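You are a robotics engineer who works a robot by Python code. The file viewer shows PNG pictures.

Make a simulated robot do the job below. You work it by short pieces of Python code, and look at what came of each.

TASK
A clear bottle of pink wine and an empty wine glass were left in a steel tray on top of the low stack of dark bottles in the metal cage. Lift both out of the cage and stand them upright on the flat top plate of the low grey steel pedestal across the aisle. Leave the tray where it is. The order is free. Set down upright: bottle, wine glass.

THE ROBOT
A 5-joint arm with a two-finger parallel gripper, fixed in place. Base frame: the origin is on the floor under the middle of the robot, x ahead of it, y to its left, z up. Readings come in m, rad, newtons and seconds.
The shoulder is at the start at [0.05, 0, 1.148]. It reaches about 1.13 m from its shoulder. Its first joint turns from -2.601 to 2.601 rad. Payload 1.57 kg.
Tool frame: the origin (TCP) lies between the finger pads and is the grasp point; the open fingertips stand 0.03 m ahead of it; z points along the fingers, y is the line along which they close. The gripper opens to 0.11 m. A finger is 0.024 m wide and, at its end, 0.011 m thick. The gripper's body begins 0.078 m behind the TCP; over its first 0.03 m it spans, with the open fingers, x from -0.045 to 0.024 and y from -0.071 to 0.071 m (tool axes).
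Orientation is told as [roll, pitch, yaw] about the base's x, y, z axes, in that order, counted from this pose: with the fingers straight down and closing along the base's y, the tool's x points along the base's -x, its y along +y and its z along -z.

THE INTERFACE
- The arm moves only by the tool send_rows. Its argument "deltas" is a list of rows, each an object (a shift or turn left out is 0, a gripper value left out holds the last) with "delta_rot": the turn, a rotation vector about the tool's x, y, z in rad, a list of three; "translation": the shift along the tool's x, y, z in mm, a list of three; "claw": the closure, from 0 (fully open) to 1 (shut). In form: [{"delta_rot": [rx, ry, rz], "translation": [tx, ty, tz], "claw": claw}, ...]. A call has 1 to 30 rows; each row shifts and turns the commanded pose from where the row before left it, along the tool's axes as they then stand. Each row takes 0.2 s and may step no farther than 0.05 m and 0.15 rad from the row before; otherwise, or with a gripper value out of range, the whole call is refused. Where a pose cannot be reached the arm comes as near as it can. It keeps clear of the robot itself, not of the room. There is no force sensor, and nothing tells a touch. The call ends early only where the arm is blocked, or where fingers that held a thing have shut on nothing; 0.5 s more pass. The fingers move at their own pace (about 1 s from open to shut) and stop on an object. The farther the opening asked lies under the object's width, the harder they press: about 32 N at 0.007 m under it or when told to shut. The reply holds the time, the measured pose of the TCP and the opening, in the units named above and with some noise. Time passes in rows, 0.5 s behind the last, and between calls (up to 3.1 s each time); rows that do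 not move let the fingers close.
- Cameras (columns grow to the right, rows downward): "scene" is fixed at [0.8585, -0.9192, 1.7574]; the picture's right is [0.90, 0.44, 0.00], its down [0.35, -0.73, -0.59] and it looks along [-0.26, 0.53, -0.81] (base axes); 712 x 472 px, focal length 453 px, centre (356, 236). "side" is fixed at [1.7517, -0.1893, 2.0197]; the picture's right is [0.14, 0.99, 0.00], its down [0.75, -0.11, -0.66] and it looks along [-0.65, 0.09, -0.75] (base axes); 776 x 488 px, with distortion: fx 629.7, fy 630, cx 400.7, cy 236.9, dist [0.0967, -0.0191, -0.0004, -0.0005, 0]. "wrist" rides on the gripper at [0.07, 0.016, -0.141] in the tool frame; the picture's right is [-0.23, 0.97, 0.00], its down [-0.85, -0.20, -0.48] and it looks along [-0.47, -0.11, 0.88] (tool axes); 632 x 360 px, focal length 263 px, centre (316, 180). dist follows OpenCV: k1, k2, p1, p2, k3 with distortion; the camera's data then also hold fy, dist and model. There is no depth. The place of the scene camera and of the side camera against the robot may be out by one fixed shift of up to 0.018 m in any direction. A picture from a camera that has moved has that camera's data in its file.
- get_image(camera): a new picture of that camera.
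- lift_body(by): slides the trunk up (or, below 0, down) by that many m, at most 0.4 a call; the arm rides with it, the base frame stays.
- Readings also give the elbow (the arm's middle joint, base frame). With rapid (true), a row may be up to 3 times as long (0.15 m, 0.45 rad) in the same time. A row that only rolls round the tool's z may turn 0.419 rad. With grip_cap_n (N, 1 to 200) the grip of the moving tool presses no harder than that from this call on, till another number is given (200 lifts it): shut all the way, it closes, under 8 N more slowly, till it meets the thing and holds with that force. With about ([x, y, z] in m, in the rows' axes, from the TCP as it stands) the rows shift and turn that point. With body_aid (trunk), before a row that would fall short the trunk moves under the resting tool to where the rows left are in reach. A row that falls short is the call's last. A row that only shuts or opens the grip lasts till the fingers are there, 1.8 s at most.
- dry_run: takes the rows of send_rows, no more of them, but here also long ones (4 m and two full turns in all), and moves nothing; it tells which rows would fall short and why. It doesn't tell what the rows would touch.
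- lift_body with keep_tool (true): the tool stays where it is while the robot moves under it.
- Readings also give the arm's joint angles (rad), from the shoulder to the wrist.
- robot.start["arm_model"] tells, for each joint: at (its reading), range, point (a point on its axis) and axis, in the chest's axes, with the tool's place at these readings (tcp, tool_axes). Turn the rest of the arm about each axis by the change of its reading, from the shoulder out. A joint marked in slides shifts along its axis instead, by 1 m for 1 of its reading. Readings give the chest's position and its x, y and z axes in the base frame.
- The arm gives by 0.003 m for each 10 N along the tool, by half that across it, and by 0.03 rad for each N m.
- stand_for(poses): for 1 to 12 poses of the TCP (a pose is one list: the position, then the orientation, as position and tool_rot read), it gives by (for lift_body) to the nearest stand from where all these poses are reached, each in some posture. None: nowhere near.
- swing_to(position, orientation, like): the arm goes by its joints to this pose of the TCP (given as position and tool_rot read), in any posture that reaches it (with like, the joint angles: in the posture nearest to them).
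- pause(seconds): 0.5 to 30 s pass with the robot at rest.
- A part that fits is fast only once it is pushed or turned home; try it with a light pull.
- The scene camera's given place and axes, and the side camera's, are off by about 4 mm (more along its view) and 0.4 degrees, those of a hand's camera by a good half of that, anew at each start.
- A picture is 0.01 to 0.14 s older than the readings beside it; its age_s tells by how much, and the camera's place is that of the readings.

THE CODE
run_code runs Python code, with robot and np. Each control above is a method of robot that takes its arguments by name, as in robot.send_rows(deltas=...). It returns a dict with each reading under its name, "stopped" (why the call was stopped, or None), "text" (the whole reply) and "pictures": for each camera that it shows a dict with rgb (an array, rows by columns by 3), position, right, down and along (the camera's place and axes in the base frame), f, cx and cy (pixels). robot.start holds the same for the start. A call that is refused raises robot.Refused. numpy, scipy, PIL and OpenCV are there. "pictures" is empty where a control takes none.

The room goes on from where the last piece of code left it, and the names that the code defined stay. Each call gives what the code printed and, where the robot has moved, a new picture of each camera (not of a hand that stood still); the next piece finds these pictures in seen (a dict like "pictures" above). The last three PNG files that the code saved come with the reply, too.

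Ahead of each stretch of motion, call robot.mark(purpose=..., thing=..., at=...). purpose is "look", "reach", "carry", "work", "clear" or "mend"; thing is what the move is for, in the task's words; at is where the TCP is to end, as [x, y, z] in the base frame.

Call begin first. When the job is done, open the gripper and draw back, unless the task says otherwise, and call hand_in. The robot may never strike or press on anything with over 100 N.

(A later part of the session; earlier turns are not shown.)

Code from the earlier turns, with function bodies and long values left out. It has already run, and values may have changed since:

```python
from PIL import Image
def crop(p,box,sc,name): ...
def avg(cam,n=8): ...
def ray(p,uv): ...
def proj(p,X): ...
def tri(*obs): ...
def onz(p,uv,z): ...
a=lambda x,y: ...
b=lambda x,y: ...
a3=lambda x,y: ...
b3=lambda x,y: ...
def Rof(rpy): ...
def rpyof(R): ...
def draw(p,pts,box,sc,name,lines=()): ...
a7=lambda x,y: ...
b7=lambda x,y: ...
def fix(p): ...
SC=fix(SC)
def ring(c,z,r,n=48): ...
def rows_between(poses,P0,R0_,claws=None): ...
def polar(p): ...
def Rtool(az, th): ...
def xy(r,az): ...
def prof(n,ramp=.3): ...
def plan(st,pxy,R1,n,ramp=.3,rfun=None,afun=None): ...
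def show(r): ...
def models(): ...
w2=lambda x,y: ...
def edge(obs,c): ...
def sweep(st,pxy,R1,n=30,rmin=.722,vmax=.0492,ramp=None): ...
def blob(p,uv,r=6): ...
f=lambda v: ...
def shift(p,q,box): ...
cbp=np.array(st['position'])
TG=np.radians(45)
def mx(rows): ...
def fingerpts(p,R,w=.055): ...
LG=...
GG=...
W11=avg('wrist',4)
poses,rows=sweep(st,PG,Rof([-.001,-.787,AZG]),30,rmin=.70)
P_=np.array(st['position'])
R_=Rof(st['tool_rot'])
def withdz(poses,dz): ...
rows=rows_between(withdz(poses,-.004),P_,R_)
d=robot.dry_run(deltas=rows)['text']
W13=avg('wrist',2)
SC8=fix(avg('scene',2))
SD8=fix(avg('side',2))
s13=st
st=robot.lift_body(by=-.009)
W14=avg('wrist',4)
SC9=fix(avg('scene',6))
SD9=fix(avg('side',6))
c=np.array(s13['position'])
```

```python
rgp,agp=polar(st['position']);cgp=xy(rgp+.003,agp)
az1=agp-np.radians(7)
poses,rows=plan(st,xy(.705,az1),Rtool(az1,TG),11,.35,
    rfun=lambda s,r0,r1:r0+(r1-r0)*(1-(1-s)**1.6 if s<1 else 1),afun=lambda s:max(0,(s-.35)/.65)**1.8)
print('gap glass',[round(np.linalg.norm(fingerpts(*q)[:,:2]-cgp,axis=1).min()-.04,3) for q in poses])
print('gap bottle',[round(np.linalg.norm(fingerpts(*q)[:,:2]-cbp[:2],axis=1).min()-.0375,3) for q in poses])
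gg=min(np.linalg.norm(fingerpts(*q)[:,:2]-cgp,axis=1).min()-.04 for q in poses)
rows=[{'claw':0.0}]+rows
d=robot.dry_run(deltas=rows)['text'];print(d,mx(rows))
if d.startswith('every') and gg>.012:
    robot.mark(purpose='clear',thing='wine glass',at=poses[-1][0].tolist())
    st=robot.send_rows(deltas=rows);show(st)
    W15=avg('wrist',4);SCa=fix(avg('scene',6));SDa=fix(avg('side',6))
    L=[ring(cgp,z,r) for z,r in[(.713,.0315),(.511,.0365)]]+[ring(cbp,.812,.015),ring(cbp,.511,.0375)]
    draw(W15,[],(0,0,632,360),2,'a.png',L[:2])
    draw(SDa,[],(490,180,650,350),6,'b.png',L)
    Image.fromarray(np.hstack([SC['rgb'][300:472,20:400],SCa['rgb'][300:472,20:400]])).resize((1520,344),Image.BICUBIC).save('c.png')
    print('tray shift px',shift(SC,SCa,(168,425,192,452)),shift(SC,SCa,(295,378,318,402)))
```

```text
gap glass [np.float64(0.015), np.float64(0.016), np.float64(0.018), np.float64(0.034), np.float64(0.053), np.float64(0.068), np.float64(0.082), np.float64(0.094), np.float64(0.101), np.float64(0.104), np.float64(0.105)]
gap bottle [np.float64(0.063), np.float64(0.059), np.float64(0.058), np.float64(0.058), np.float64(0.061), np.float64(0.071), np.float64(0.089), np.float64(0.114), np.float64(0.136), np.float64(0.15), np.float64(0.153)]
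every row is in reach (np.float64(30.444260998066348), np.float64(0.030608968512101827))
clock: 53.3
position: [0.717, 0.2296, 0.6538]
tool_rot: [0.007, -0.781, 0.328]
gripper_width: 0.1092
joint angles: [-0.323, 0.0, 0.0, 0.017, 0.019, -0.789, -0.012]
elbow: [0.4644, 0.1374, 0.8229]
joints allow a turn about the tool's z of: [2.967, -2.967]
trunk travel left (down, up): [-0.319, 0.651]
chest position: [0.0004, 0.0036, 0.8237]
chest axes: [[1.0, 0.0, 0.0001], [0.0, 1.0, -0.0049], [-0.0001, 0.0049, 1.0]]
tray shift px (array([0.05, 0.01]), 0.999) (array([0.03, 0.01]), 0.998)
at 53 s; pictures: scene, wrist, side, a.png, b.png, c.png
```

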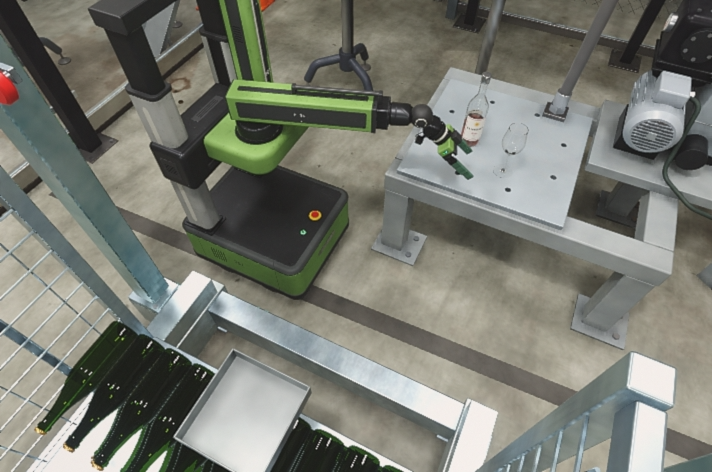

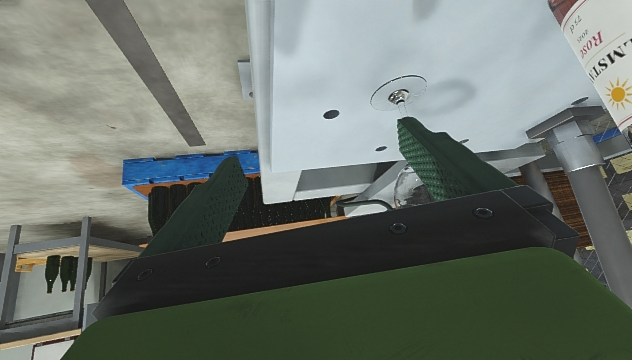

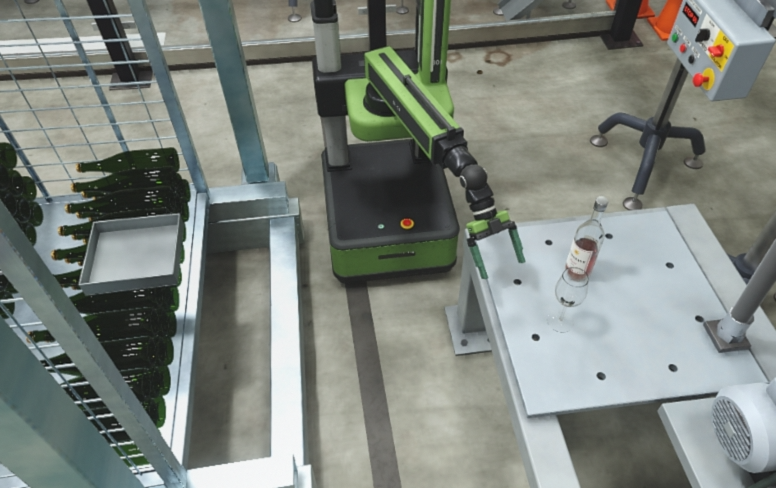

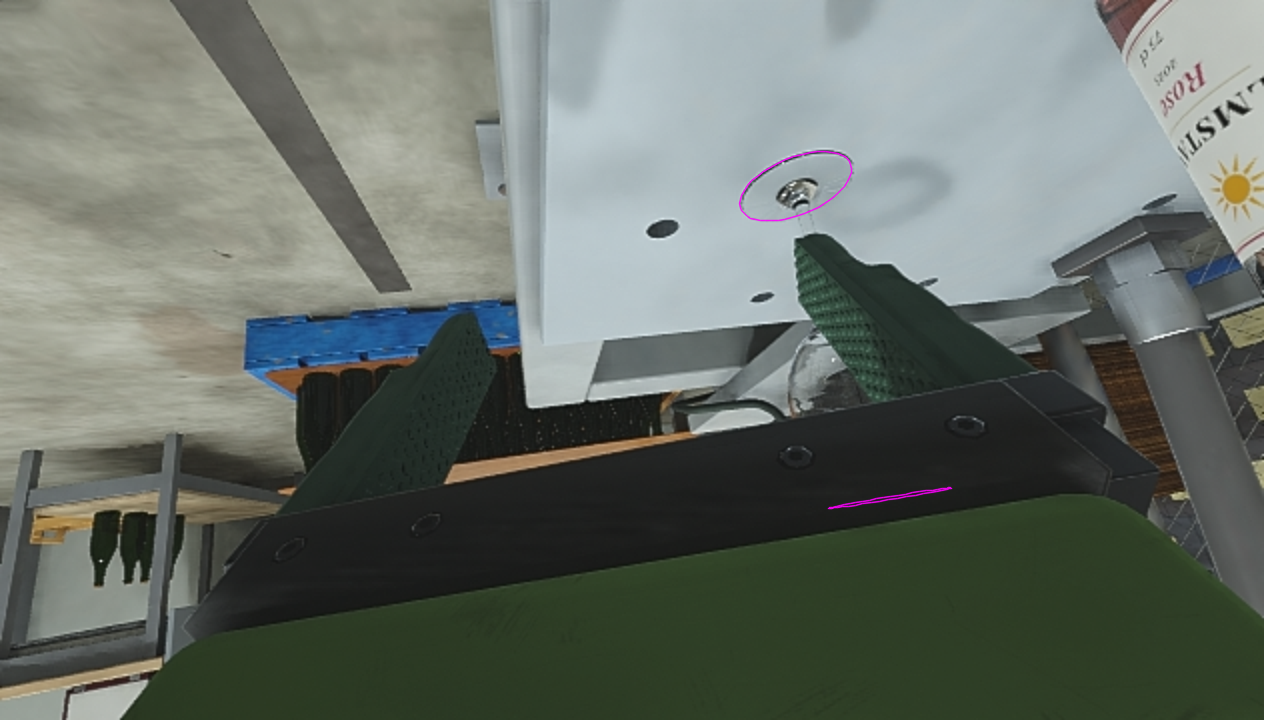

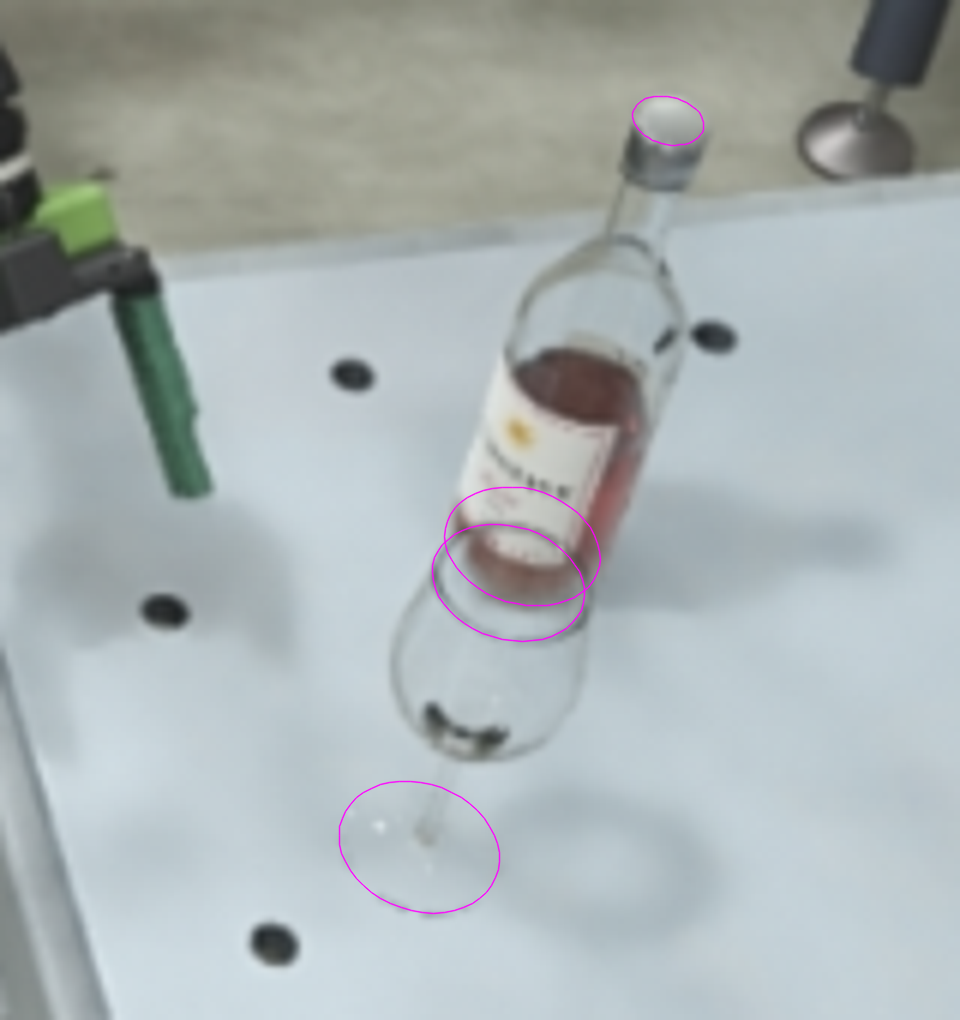

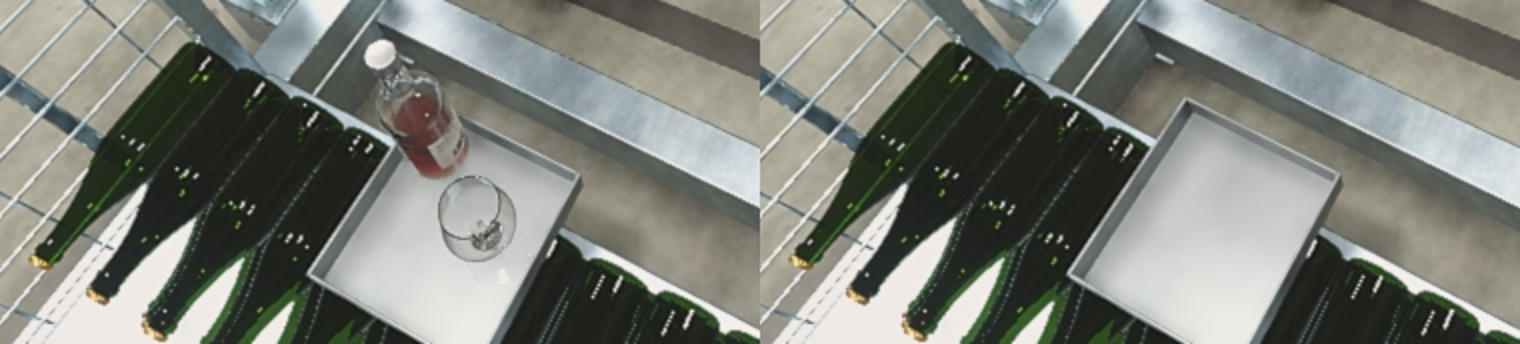

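Request:
hand_in()

```text
Handed in.
```

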